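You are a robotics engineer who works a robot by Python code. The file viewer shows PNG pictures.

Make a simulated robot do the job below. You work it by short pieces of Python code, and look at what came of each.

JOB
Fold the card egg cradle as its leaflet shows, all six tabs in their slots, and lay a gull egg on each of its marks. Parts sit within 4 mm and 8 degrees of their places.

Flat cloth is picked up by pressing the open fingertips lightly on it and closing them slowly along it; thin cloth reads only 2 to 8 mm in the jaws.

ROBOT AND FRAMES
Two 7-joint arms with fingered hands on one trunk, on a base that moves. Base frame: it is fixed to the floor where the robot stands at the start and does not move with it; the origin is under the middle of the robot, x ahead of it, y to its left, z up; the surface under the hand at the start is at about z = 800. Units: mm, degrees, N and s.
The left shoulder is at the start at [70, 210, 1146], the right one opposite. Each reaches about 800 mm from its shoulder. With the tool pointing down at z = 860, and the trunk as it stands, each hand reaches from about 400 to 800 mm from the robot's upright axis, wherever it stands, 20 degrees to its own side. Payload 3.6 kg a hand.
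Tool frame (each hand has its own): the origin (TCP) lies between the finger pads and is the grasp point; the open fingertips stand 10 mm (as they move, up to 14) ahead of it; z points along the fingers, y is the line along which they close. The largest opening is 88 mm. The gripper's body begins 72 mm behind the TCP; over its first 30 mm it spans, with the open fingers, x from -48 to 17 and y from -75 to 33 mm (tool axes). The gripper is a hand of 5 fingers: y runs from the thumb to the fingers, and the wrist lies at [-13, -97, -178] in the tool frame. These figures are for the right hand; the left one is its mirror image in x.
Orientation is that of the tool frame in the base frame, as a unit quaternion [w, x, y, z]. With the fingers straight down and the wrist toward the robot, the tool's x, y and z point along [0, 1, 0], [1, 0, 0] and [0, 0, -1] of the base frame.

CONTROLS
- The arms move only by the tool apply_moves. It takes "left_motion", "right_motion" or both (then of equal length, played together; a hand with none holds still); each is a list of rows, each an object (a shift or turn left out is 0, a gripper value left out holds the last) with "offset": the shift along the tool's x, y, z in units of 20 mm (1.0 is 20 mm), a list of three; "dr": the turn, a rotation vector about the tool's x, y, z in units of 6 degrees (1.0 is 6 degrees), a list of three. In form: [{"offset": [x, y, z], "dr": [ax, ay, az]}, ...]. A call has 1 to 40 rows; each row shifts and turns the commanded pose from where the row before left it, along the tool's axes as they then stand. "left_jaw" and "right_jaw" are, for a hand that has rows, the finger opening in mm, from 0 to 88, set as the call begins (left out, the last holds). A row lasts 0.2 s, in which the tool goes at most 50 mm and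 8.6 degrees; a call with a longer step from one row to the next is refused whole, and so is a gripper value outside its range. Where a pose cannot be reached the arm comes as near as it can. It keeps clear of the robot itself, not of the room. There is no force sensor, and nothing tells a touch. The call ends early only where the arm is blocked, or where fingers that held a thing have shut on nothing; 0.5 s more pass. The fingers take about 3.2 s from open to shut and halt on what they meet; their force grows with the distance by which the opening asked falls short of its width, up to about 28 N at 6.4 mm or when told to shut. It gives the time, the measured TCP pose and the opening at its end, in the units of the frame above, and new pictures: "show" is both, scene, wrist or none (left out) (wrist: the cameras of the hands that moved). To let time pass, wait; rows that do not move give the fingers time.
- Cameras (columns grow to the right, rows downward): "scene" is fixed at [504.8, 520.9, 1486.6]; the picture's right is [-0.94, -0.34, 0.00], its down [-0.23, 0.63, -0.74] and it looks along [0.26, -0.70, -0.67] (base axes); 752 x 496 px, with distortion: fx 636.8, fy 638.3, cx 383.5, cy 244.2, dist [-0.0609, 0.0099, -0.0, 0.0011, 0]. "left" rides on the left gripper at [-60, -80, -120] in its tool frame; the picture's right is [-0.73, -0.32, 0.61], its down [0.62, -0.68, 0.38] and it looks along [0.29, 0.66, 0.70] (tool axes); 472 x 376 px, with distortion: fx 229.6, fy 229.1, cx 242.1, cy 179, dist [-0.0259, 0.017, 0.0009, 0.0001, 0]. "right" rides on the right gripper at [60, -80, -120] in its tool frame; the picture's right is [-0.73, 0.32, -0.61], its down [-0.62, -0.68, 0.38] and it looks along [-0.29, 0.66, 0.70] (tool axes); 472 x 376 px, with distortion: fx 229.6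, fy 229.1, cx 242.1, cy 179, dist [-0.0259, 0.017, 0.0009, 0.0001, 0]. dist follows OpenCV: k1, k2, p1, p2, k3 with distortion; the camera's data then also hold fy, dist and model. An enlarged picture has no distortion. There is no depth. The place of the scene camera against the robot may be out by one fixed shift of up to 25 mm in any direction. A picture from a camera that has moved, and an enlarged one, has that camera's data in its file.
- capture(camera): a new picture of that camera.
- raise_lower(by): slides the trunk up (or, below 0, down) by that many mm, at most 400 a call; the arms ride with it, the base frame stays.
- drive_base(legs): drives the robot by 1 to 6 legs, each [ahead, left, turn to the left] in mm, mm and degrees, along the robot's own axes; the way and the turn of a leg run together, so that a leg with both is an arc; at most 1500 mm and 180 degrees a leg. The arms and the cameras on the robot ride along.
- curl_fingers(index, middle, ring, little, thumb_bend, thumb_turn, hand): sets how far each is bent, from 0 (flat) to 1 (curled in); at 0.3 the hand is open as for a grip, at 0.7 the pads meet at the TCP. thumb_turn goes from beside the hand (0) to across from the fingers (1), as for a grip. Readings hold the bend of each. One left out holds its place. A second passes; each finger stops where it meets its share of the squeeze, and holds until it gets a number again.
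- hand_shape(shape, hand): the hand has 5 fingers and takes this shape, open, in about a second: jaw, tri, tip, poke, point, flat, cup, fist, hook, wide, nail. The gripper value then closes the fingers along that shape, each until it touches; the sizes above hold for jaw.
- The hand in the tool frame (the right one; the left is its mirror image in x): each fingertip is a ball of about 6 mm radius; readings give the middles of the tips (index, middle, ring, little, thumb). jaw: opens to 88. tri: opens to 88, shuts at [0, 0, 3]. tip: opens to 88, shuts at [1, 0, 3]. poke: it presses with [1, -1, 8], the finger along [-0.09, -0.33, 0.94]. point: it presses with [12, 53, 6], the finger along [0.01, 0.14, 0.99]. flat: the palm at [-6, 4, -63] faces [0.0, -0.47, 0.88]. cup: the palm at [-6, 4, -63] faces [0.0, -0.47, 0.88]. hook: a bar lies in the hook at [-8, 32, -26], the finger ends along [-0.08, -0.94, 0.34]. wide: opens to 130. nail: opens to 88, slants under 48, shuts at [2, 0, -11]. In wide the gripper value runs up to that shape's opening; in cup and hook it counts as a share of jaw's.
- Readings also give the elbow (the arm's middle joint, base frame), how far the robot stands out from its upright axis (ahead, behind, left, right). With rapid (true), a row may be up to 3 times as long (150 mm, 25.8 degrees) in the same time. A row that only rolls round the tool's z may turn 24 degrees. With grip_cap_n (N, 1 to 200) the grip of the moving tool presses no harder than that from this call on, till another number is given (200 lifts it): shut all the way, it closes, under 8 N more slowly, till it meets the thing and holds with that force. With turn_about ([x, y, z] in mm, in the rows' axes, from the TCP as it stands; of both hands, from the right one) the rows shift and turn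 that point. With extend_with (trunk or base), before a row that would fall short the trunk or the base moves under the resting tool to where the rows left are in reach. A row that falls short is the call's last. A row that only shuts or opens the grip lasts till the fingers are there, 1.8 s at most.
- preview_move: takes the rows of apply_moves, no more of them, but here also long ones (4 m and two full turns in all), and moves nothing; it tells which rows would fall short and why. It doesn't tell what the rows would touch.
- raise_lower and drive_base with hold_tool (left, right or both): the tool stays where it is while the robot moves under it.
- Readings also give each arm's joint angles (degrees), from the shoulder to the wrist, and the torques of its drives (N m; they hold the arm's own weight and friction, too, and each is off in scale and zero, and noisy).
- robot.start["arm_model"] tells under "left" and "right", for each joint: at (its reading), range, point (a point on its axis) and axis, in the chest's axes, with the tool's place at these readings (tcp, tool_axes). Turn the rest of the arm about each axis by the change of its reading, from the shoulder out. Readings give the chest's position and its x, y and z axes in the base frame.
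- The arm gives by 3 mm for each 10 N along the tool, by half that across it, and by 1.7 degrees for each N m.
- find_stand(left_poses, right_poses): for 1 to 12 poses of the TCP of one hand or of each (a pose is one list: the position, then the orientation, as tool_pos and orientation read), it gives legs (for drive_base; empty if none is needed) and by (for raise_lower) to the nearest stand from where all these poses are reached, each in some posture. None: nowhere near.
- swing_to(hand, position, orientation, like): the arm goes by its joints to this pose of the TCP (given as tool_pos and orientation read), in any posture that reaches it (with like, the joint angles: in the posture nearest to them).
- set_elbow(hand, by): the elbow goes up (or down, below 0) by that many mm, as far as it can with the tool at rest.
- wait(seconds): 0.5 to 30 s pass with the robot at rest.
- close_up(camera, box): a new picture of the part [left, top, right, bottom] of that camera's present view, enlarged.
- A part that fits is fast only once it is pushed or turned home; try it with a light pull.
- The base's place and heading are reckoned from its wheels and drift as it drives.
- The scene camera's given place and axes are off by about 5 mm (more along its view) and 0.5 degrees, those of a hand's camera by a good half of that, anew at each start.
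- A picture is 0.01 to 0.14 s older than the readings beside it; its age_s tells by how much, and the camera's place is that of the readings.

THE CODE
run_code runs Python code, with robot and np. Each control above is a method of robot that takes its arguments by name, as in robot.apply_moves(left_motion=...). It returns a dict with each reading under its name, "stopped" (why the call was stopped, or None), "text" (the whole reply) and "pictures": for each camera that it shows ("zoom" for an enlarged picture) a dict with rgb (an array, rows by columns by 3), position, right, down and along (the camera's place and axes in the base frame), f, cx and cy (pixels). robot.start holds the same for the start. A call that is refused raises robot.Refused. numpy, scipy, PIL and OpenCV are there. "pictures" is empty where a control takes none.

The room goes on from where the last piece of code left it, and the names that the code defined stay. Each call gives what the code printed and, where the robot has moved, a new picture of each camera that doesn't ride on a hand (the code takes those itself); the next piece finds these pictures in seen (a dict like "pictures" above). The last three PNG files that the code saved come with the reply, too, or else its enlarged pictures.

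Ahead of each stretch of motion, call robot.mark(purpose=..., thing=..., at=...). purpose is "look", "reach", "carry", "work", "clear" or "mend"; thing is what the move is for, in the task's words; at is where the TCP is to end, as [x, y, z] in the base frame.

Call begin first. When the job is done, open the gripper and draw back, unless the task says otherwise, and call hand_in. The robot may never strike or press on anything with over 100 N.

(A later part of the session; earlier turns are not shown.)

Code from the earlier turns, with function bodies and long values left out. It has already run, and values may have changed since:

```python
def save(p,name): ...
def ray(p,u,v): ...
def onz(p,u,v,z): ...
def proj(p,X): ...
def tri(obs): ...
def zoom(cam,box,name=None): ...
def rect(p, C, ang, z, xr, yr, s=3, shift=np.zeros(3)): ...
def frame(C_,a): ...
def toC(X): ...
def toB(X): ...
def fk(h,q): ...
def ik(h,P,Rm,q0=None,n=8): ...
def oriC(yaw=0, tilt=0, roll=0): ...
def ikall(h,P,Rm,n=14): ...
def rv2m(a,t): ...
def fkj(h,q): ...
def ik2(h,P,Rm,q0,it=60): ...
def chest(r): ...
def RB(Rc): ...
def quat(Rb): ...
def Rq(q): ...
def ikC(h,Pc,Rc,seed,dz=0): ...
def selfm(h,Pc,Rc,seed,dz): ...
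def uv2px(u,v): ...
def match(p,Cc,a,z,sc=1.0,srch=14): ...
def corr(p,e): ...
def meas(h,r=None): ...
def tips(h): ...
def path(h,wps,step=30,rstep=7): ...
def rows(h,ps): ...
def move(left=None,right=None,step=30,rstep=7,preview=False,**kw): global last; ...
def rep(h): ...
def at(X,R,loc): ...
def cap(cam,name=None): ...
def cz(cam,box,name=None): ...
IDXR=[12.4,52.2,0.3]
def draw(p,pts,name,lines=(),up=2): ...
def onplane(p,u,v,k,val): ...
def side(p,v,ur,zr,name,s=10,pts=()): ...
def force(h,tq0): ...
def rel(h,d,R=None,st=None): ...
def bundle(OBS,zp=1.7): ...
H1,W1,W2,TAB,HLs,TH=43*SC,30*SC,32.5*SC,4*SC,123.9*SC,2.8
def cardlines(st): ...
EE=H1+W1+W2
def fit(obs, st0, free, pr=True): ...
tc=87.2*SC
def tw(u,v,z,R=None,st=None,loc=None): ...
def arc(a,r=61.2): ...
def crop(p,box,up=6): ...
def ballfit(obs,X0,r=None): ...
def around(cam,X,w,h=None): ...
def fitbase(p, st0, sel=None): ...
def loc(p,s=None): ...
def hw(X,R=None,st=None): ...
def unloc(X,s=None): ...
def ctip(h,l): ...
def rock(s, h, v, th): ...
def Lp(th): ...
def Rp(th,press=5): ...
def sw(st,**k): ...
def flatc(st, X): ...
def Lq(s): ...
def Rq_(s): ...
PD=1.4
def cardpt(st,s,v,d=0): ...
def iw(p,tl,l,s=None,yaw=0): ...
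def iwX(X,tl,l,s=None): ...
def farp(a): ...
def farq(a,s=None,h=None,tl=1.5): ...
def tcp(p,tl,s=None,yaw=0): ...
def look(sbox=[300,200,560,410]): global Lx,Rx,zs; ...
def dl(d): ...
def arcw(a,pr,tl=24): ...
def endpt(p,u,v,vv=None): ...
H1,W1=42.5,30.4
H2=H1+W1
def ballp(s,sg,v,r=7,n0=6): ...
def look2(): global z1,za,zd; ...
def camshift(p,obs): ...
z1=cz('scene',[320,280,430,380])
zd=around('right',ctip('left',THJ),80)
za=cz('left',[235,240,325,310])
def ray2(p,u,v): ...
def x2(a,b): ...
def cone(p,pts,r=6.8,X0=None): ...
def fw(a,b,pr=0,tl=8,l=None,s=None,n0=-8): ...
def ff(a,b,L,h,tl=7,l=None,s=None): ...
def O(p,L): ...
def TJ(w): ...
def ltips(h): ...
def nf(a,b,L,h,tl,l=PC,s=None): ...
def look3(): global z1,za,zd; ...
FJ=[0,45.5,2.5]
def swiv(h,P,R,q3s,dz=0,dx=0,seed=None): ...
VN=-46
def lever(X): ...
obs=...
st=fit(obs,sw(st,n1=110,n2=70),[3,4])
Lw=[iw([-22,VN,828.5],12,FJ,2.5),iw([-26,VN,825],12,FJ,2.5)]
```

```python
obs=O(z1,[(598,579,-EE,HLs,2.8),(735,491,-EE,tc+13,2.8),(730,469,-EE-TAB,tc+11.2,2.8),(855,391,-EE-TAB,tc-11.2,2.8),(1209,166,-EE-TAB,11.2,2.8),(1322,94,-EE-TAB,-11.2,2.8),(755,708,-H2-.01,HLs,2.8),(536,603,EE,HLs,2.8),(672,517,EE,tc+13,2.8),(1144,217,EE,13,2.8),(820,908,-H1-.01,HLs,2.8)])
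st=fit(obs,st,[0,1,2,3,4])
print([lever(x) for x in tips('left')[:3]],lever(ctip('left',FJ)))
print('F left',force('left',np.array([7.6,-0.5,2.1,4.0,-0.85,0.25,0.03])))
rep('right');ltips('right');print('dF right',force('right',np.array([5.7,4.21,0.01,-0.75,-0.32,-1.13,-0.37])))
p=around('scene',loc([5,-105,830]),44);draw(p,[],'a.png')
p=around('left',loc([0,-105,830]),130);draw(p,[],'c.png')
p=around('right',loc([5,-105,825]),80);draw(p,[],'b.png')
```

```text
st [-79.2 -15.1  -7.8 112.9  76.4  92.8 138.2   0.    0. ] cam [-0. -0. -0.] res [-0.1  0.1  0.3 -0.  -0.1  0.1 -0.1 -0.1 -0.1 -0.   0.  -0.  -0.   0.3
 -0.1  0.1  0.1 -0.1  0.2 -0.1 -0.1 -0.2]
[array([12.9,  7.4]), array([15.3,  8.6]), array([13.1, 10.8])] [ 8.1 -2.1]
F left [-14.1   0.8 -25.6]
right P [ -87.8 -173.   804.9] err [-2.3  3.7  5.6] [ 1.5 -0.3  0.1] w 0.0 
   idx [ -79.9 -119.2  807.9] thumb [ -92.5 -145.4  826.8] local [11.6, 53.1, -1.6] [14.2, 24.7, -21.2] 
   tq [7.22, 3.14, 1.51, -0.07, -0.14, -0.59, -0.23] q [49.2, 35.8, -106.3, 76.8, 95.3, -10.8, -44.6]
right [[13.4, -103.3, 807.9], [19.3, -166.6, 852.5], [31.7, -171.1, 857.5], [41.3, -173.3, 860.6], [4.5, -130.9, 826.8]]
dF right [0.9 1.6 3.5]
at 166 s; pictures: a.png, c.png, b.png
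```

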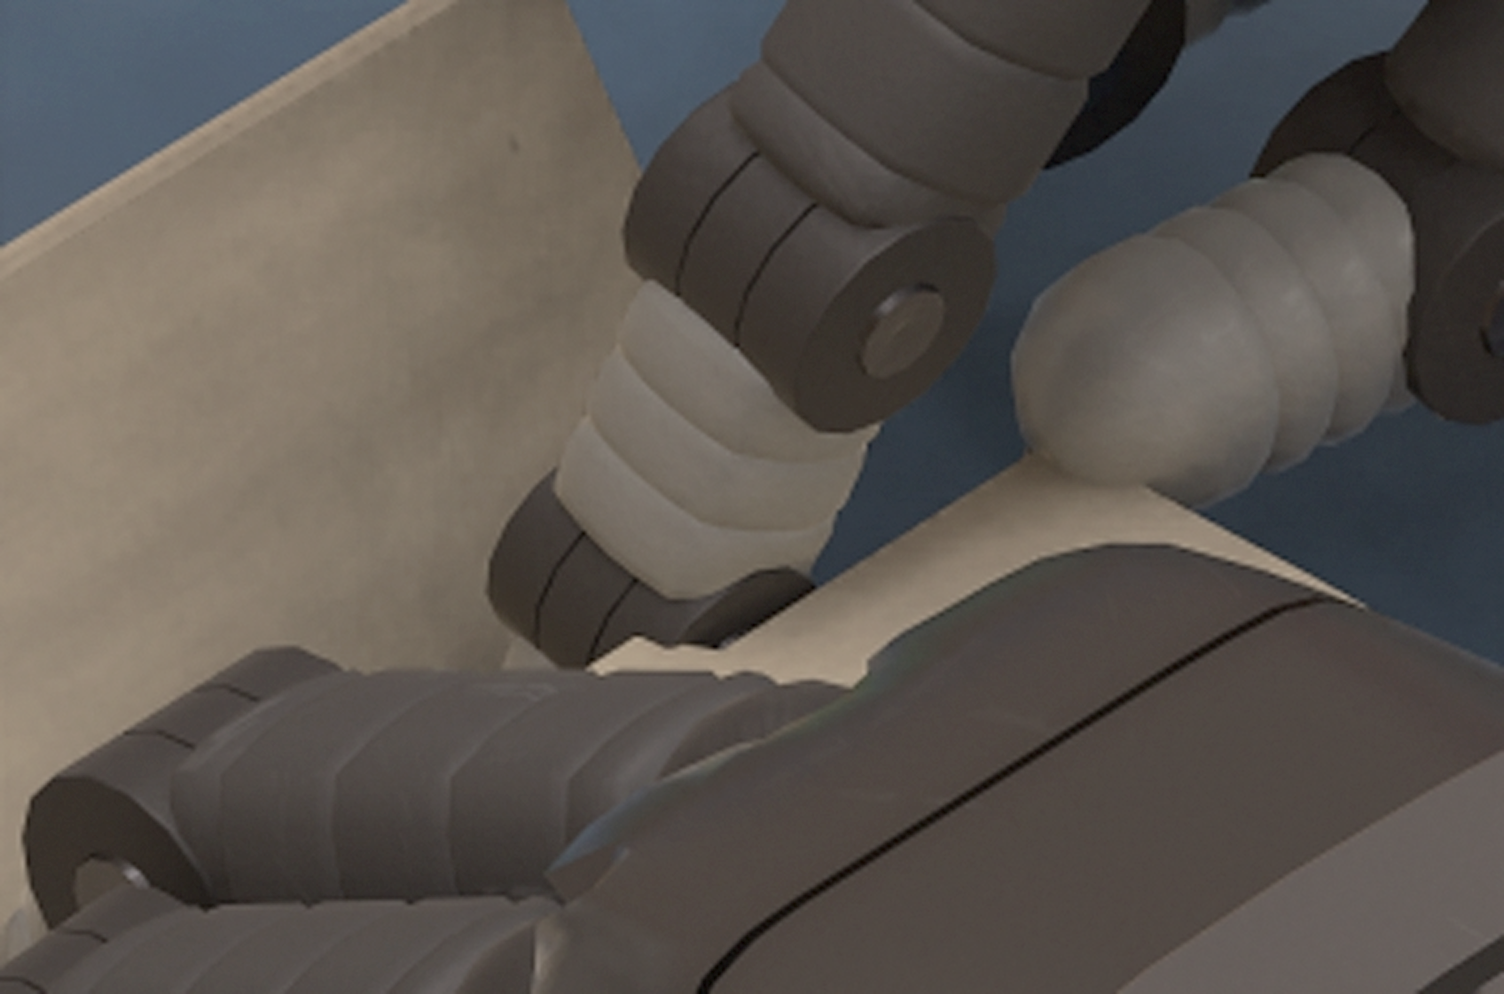

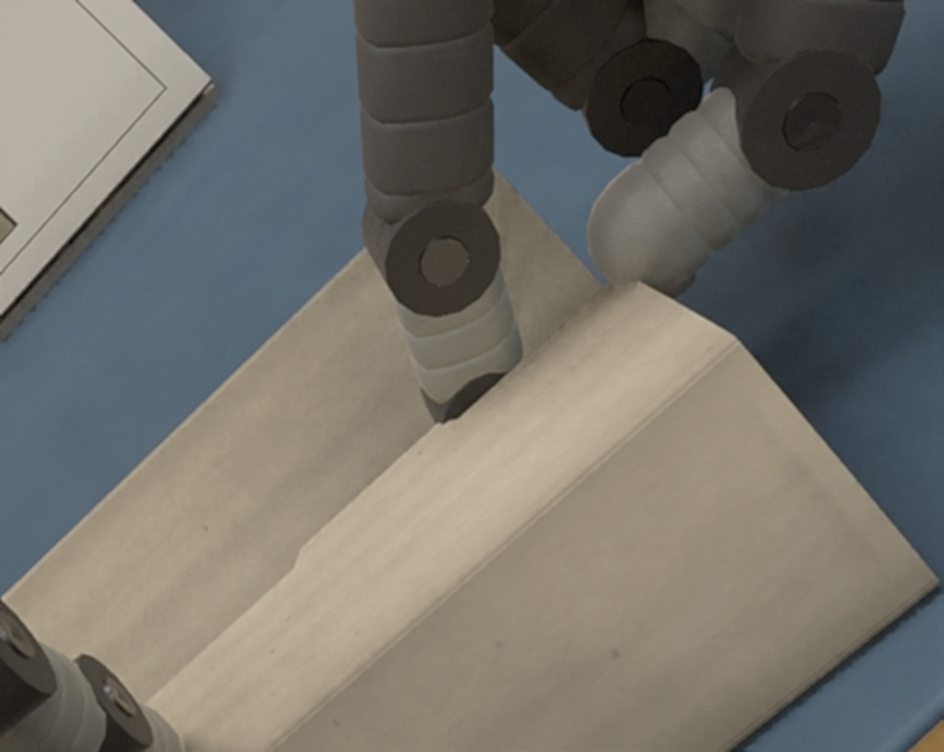

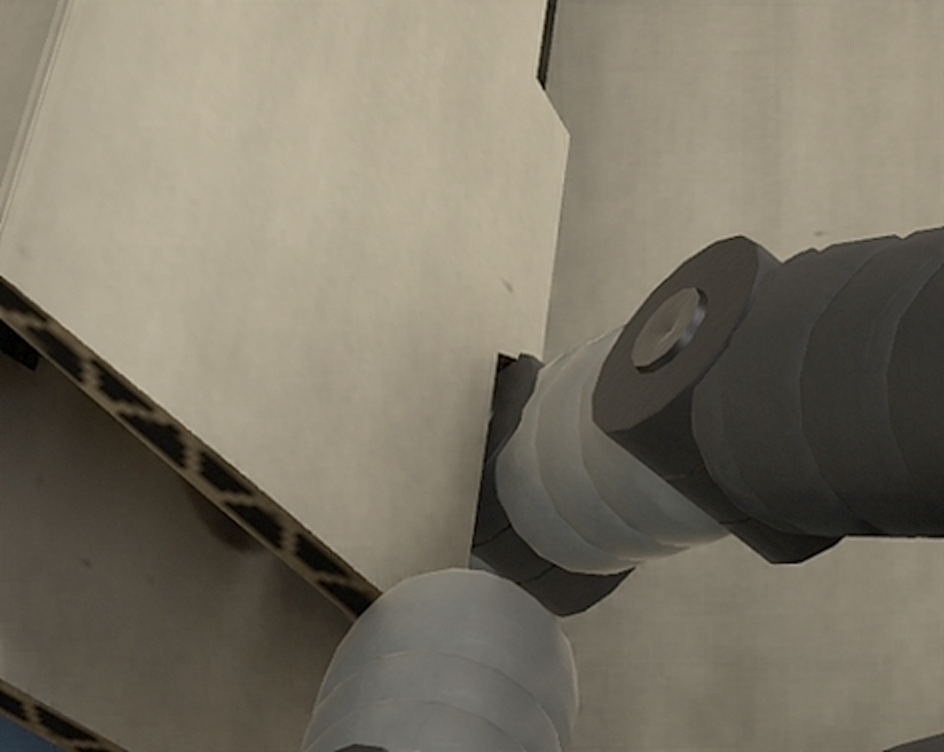

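```python
X0=ctip('right',IDXR);print(unloc(X0))
Rw=[hw(X0+[0,0,2]),hw(X0+[0,0,8]),hw(X0+dl([4,-2,18]),st=8),hw(X0+dl([2,-2,42]),st=13),hw(loc([-3,-104,844]),st=12)]
Lw=[rel('left',dl([4.5,0,4.5]),st=3.5)]
robot.mark(purpose='mend',thing='near flap of the egg cradle',at=toB(Rw[-1][0]).tolist())
move(left=Lw,right=Rw)
ltips('left');ltips('right');print('F left',force('left',np.array([7.6,-0.5,2.1,4.0,-0.85,0.25,0.03])))
look3()
```

```text
[  15.3 -107.3  799. ]
left P [-148.2  -51.8  820.8] err [ 0.  -0.7 -1.7] [ 0.  -0.2 -0.1] w 80.1 
   idx [-105.2  -63.1  826.4] thumb [-193.5  -45.3  808.6] local [-4.4, 44.5, 3.9] [-0.7, -47.3, 2.2] 
   tq [5.72, 0.3, 1.44, 3.85, -0.4, 0.06, 0.0] q [10.7, 22.8, -76.1, 92.8, -35.4, -59.2, 85.2]
right P [-105.  -170.   843.7] err [-1.9  0.9 -0.6] [ 0.2  0.  -0. ] w 80.5 
   idx [ -97.5 -116.6  842.9] thumb [-110.1 -140.1  865.2] local [11.9, 52.6, 1.0] [15.4, 26.2, -21.4] 
   tq [10.95, 1.12, 4.35, 2.11, 0.2, 0.59, -0.11] q [51.1, 42.0, -104.3, 91.1, 62.1, -16.9, -11.3]
left [[-19.2, -51.1, 826.4], [-16.6, -37.2, 827.2], [-17.3, -23.5, 830.8], [-21.4, -10.5, 844.6], [-109.2, -45.5, 808.6]]
right [[-4.4, -103.0, 842.9], [1.9, -164.9, 891.5], [14.3, -169.3, 896.5], [23.9, -171.5, 899.6], [-13.7, -128.1, 865.2]]
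F left [-3.1  1.4  0.2]
at 168 s; pictures: scene, a.png, b.png, c.png
```

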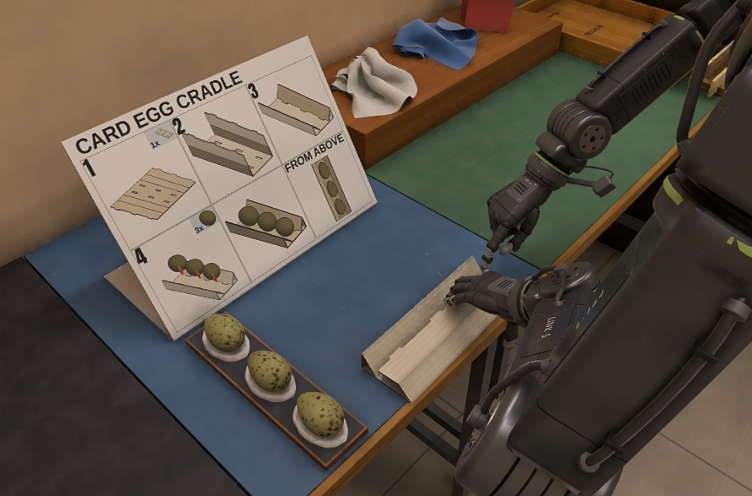

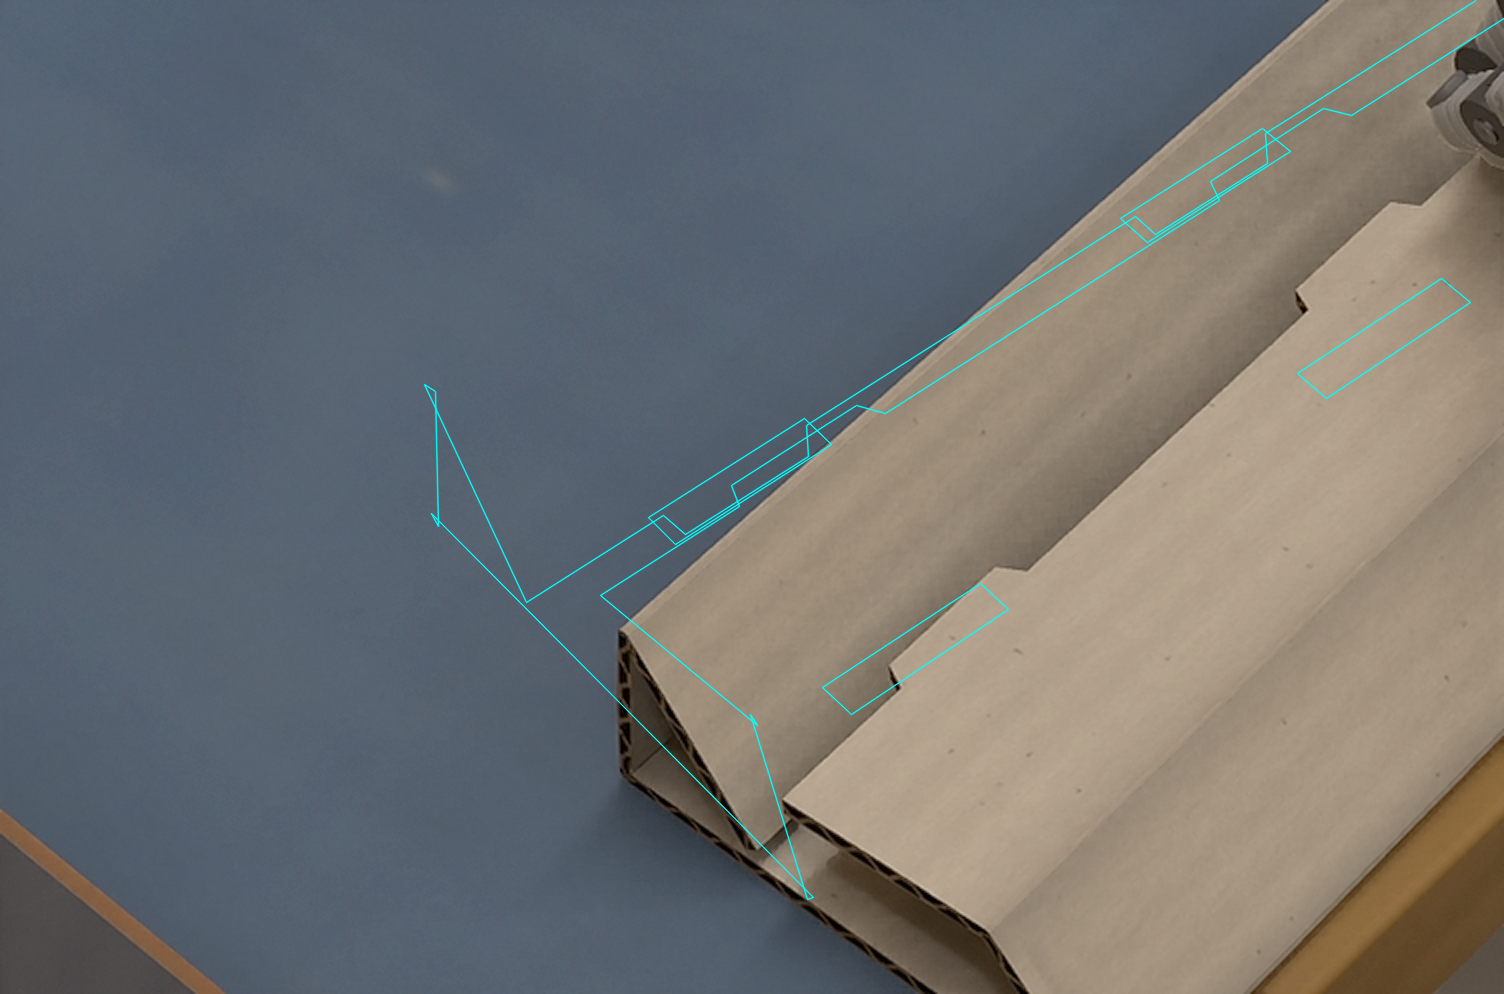

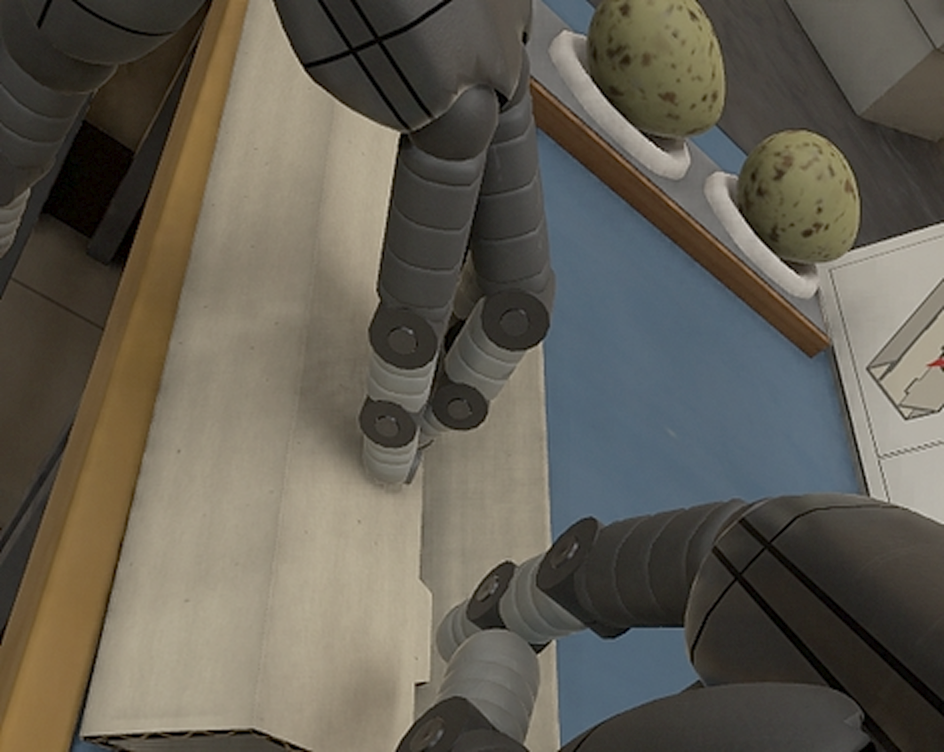

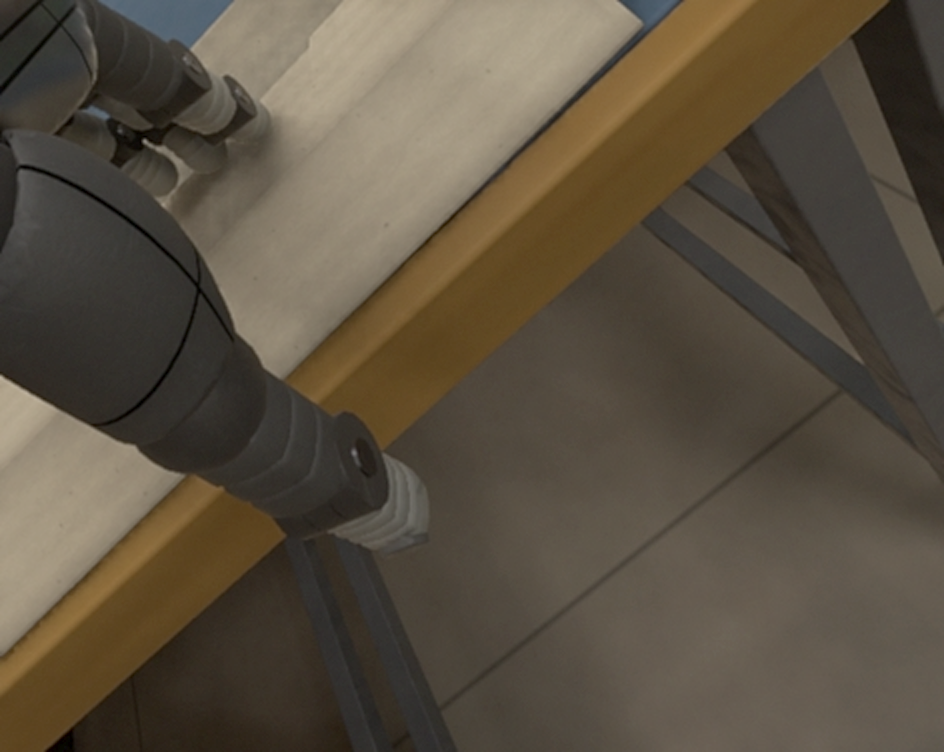

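```python
obs=O(z1,[(783,799,-EE,HLs,2.8),(902,687,-EE,tc+13,2.8),(890,666,-EE-TAB,tc+11.2,2.8),(996,567,-EE-TAB,tc-11.2,2.8),(1296,290,-EE-TAB,11.2,2.8),(1391,202,-EE-TAB,-11.2,2.8),(986,928,-H2-.01,HLs,2.8),(757,849,EE,HLs,2.8),(629,632,H2+.01,HLs,2.8),(633,771,H1-1.4,HLs,0)])
obs+=O(za,[(642,20,-H1-.01,-HLs,2.8)])
st=fit(obs,sw(st,u=-115,yaw=2,n1=145,n2=45),[0,1,2,3,4])
print([lever(x) for x in tips('left')[:3]],lever(ctip('left',FJ)))
ltips('left');ltips('right')
def look3():
    global z1,zd,za
    z1=around('scene',loc([0,55,815]),120);draw(z1,[],'a.png',cardlines(st),up=2)
    zd=cz('right',[150,20,350,190]);draw(zd,[],'b.png')
    za=cz('left',[170,100,440,330]);draw(za,[],'c.png')
look3()
```

```text
st [-109.5   -9.8    1.6  134.7   51.2   92.8  138.2    0.     0. ] cam [-0.  -0.   0.   0.7  1.1 -0.3] res [ 0.1  0.   0.2  0.1 -0.1 -0.1  0.1 -0.  -0.   0.   0.1 -0.  -0.4 -0.4
 -0.1 -0.2  0.4  0.7 -0.3  0.   0.  -0.1]
[array([23.4,  6.8]), array([28.1,  8.1]), array([29.3, 11.9])] [24.6 10.1]
left [[2.9, -53.4, 826.4], [7.7, -40.1, 827.2], [9.3, -26.4, 830.8], [7.3, -12.9, 844.6], [-85.0, -33.1, 808.6]]
right [[9.0, -107.0, 842.9], [5.1, -169.1, 891.5], [16.7, -175.4, 896.5], [25.7, -179.2, 899.6], [-4.3, -130.2, 865.2]]
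at 168 s; pictures: a.png, b.png, c.png
```

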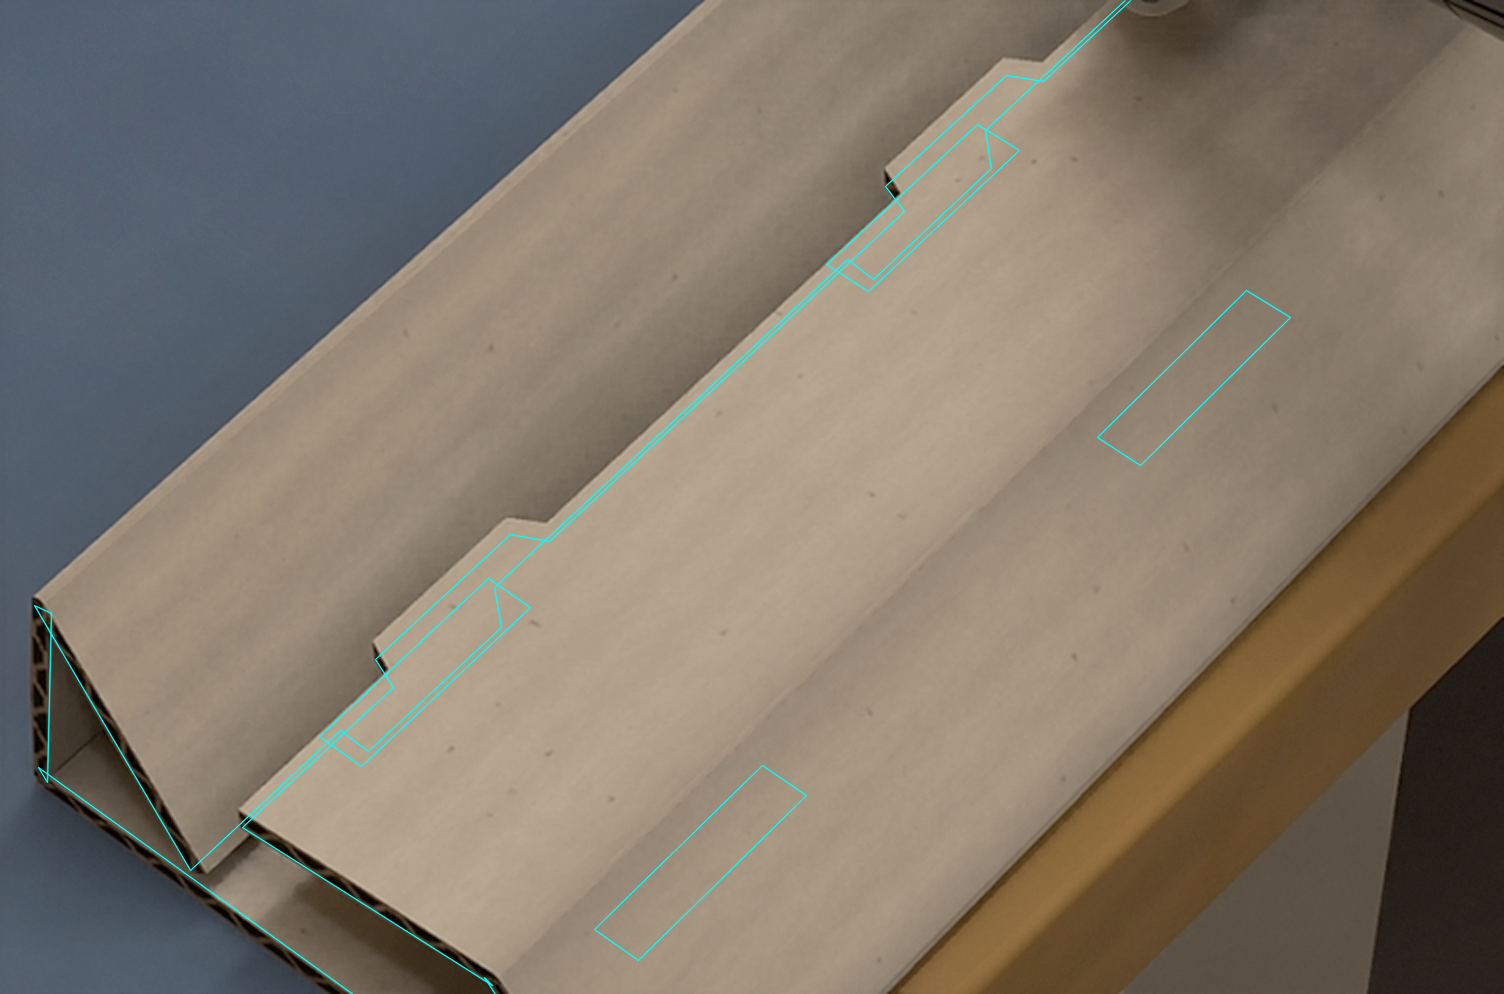

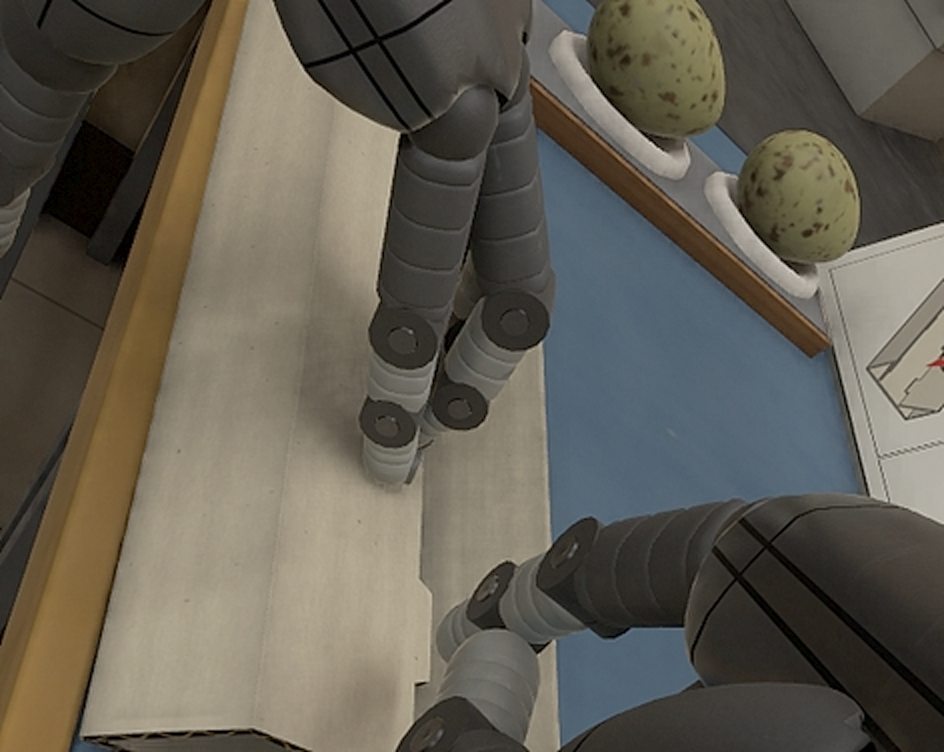

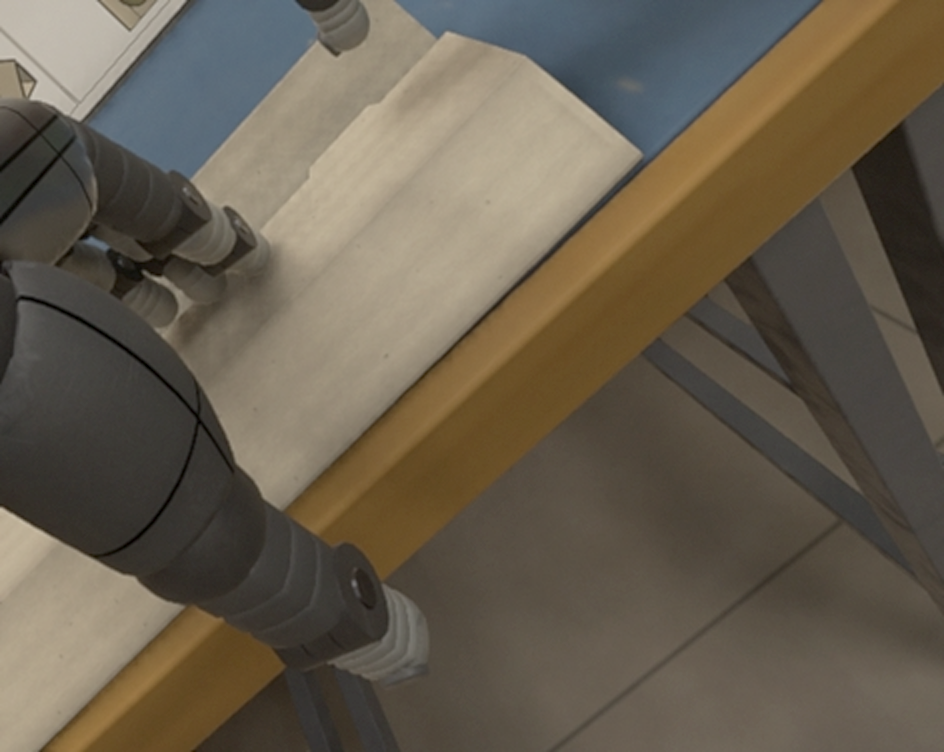

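```python
Rw=[hw(loc([36,-66,850]),st=20),hw(loc([39.5,-56,843]),st=8),hw(loc([39.5,-56,836]),st=4),hw(loc([40,-59,826]),st=3.5)]
move(right=Rw,preview=True)
robot.mark(purpose='reach',thing='far ridge of the egg cradle, to hold it down',at=toB(Rw[-1][0]).tolist())
move(right=Rw)
ltips('left');ltips('right');print('F right',force('right',np.array([11.6,1.12,4.5,2.11,0.2,0.59,-0.11])))
look3()
```

```text
every row is in reach
right fingertips at the last pose, as now bent (base frame): [[652.0, -141.0, 826.0], [627.0, -196.0, 874.0], [635.0, -207.0, 879.0], [642.0, -214.0, 882.0], [632.0, -157.0, 848.0]]
right P [ -76.6 -119.8  831.8] err [-1.8  1.   5.5] [ 1.6 -0.4  0.1] w 0.1 
   idx [-68.9 -64.8 834.4] thumb [-81.9 -90.5 854. ] local [12.3, 54.2, -1.0] [15.4, 26.2, -21.4] 
   tq [6.42, 0.44, 1.22, 0.27, -0.13, -0.96, -0.23] q [52.5, 31.2, -106.0, 80.3, 69.5, -14.7, -14.7]
left [[3.6, -54.3, 828.0], [7.1, -39.3, 827.2], [9.1, -26.7, 830.7], [7.1, -13.2, 844.5], [-85.2, -33.4, 808.5]]
right [[39.0, -56.1, 834.4], [34.6, -120.9, 879.4], [46.2, -127.4, 884.4], [55.2, -131.2, 887.5], [25.3, -81.4, 854.0]]
F right [ -0.6   0.6 -13.9]
at 171 s; pictures: scene, a.png, b.png, c.png
```

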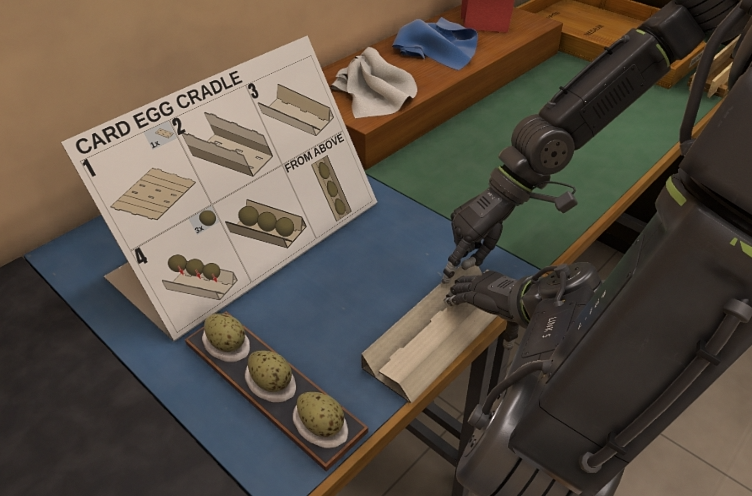

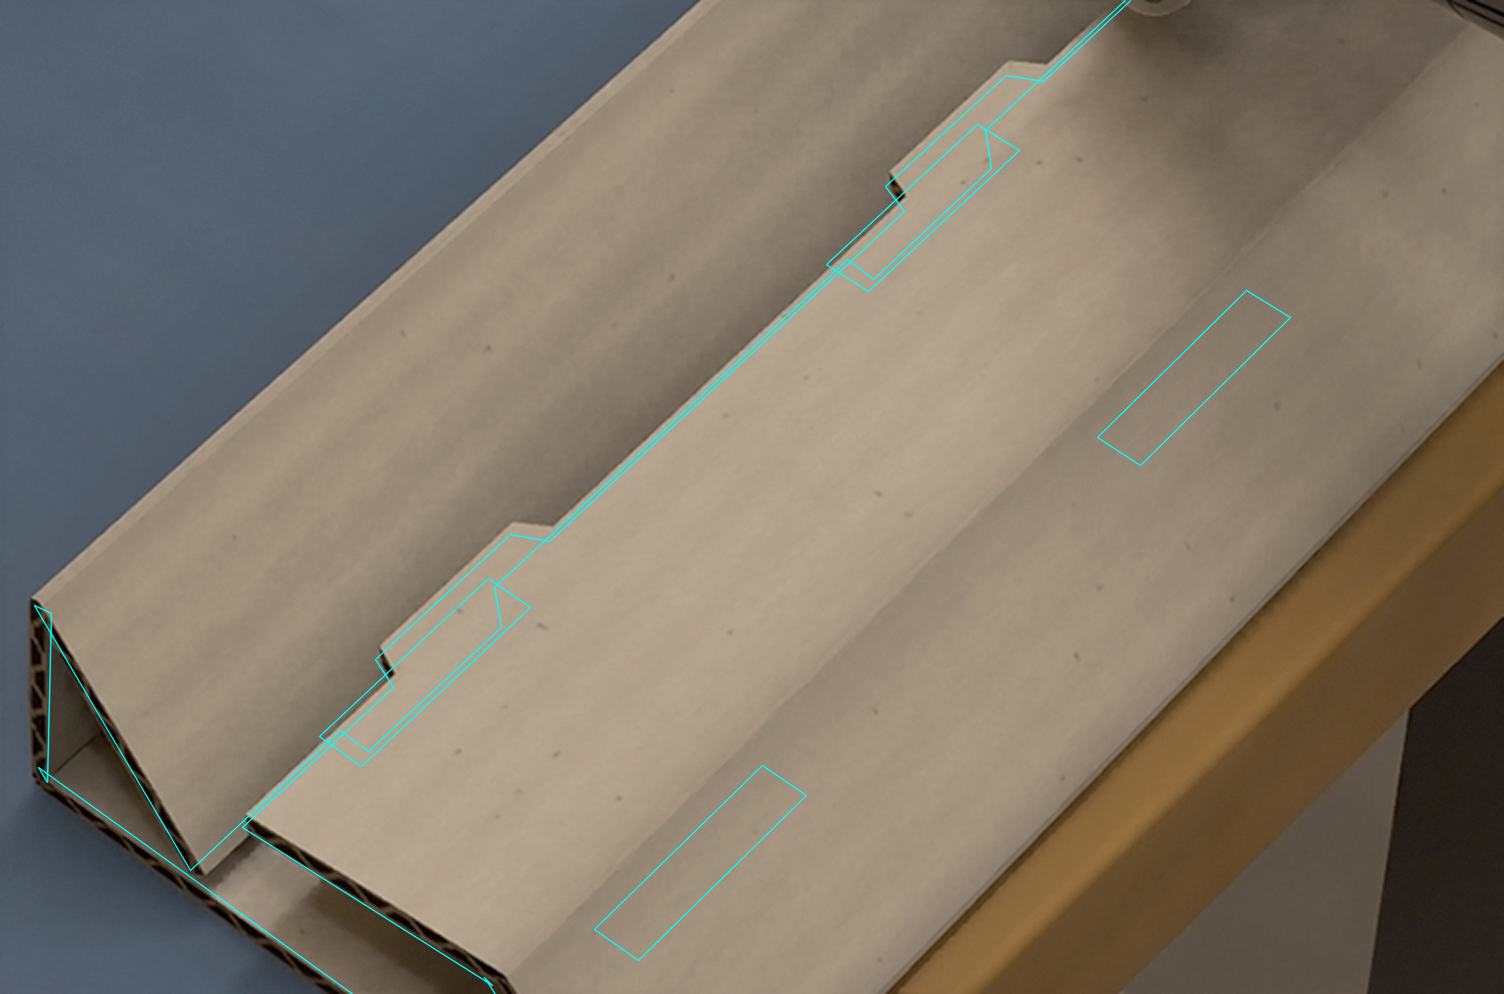

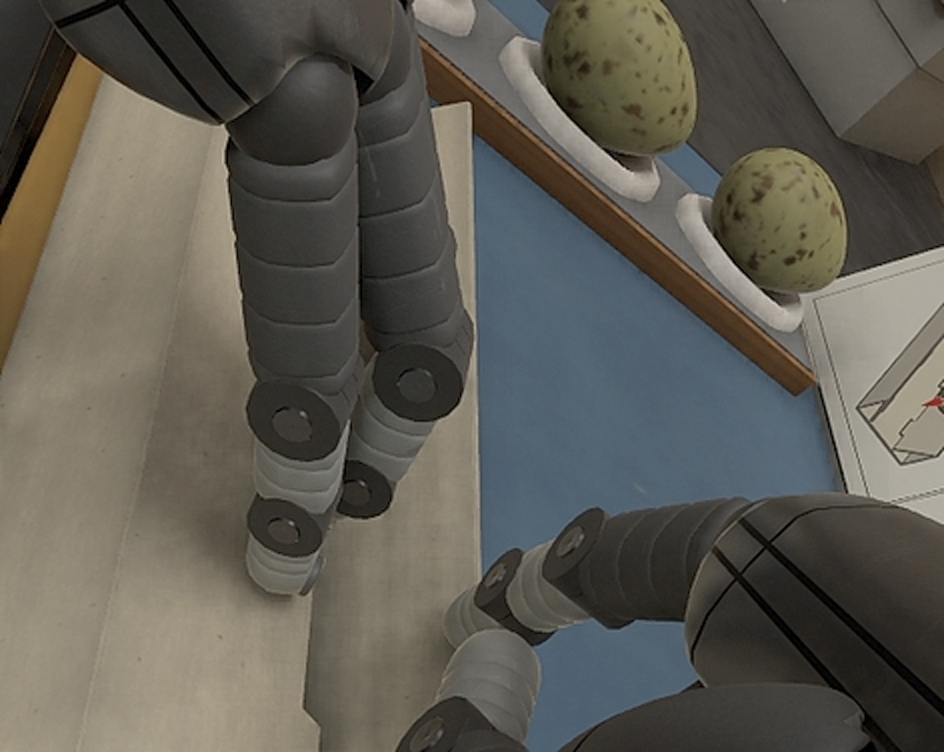

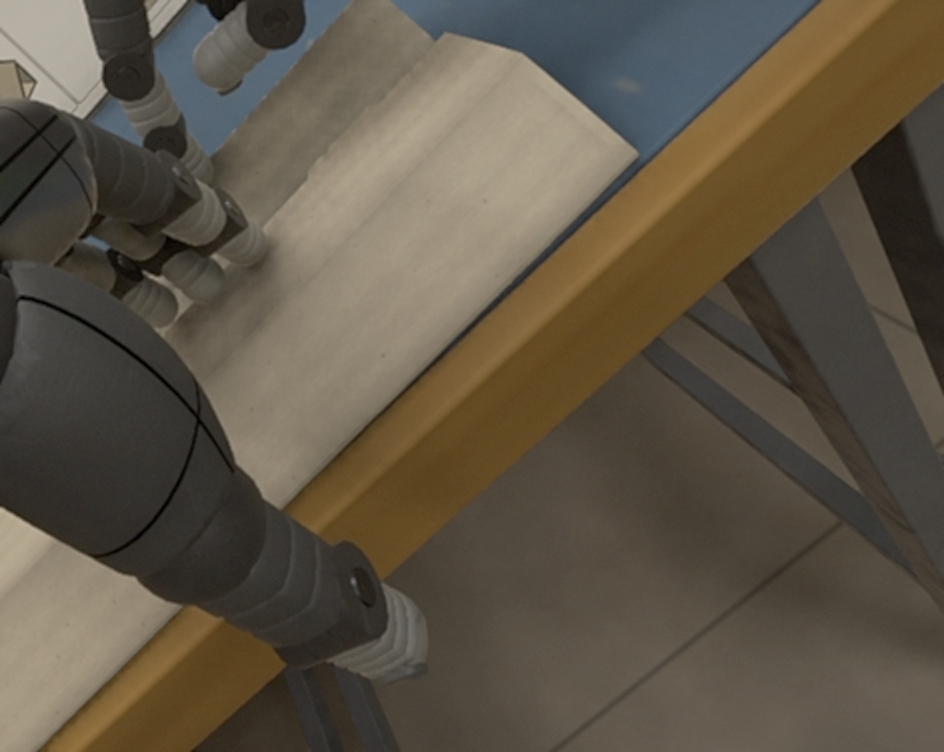

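```python
VN=unloc(ctip('left',FJ))[1];print(VN)
Rw=[rel('right',dl([2,-1,-5]),st=2.8)]
Lw=[rel('left',[0,0,0])]*2
for yw,a in [(-6,(120,68,24.5,7.5,12)),(-2,(105,88,24,6,11)),(1,(96,109,23,5.5,10))]:
    YW=yw;Lw.append(nf(*a,FJ,2.6))
print([unloc(w[0]+w[1]@FJ) for w in Lw])
move(left=Lw,right=Rw,preview=True)
robot.mark(purpose='work',thing='near flap of the egg cradle',at=toB(Lw[-1][0]).tolist())
move(left=Lw+[Lw[-1]],right=Rw)
ltips('left');ltips('right');print('F right',force('right',np.array([11.6,1.12,4.5,2.11,0.2,0.59,-0.11])));print('F left',force('left',np.array([7.2,-0.5,2.1,4.0,-0.85,0.25,0.03])))
look3()
```

```text
-48.48889497601476
[array([  4.4, -48.5, 829.5]), array([  4.4, -48.5, 829.5]), array([ -2. , -48.5, 830.7]), array([ -9.9, -48.5, 830.2]), array([-16.2, -48.5, 825.9])]
every row is in reach
left fingertips at the last pose, as now bent (base frame): [[603.0, -117.0, 823.0], [609.0, -103.0, 823.0], [614.0, -91.0, 827.0], [616.0, -77.0, 841.0], [520.0, -78.0, 808.0]]
right fingertips at the last pose, as now bent (base frame): [[656.0, -140.0, 822.0], [628.0, -198.0, 869.0], [636.0, -209.0, 874.0], [643.0, -215.0, 877.0], [634.0, -159.0, 843.0]]
left P [-169.   -60.5  820.8] err [ 0.6 -1.   0.4] [-0.  -1.  -0.4] w 81.3 
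   idx [-121.2  -64.2  826.8] thumb [-215.   -61.8  809.6] local [-4.2, 48.0, 3.2] [-0.7, -47.3, 2.2] 
   tq [-2.45, 0.35, -1.29, 1.22, 2.31, -0.31, -0.02] q [7.3, 17.8, -74.8, 91.5, -37.8, -68.6, 89.2]
right P [ -76.3 -117.4  832.9] err [-3.5  4.4 11.6] [ 2.5 -0.6  0.3] w 0.1 
   idx [-68.4 -62.6 835.3] thumb [-81.8 -88.5 855.5] local [11.8, 54.2, 0.1] [15.4, 26.2, -21.4] 
   tq [5.43, 3.37, -1.25, -3.62, -0.55, -2.29, -0.34] q [53.0, 30.9, -107.2, 79.5, 73.6, -12.9, -18.2]
left [[-13.2, -54.0, 826.8], [-12.2, -40.4, 827.6], [-14.6, -26.5, 829.8], [-18.5, -13.5, 843.7], [-106.9, -48.9, 809.6]]
right [[39.6, -53.9, 835.3], [34.8, -119.3, 880.3], [46.4, -125.7, 885.3], [55.4, -129.5, 888.3], [25.5, -79.4, 855.5]]
F right [  1.   -4.1 -22. ]
F left [-12.2   1.8  -8.7]
at 174 s; pictures: scene, a.png, b.png, c.png
```

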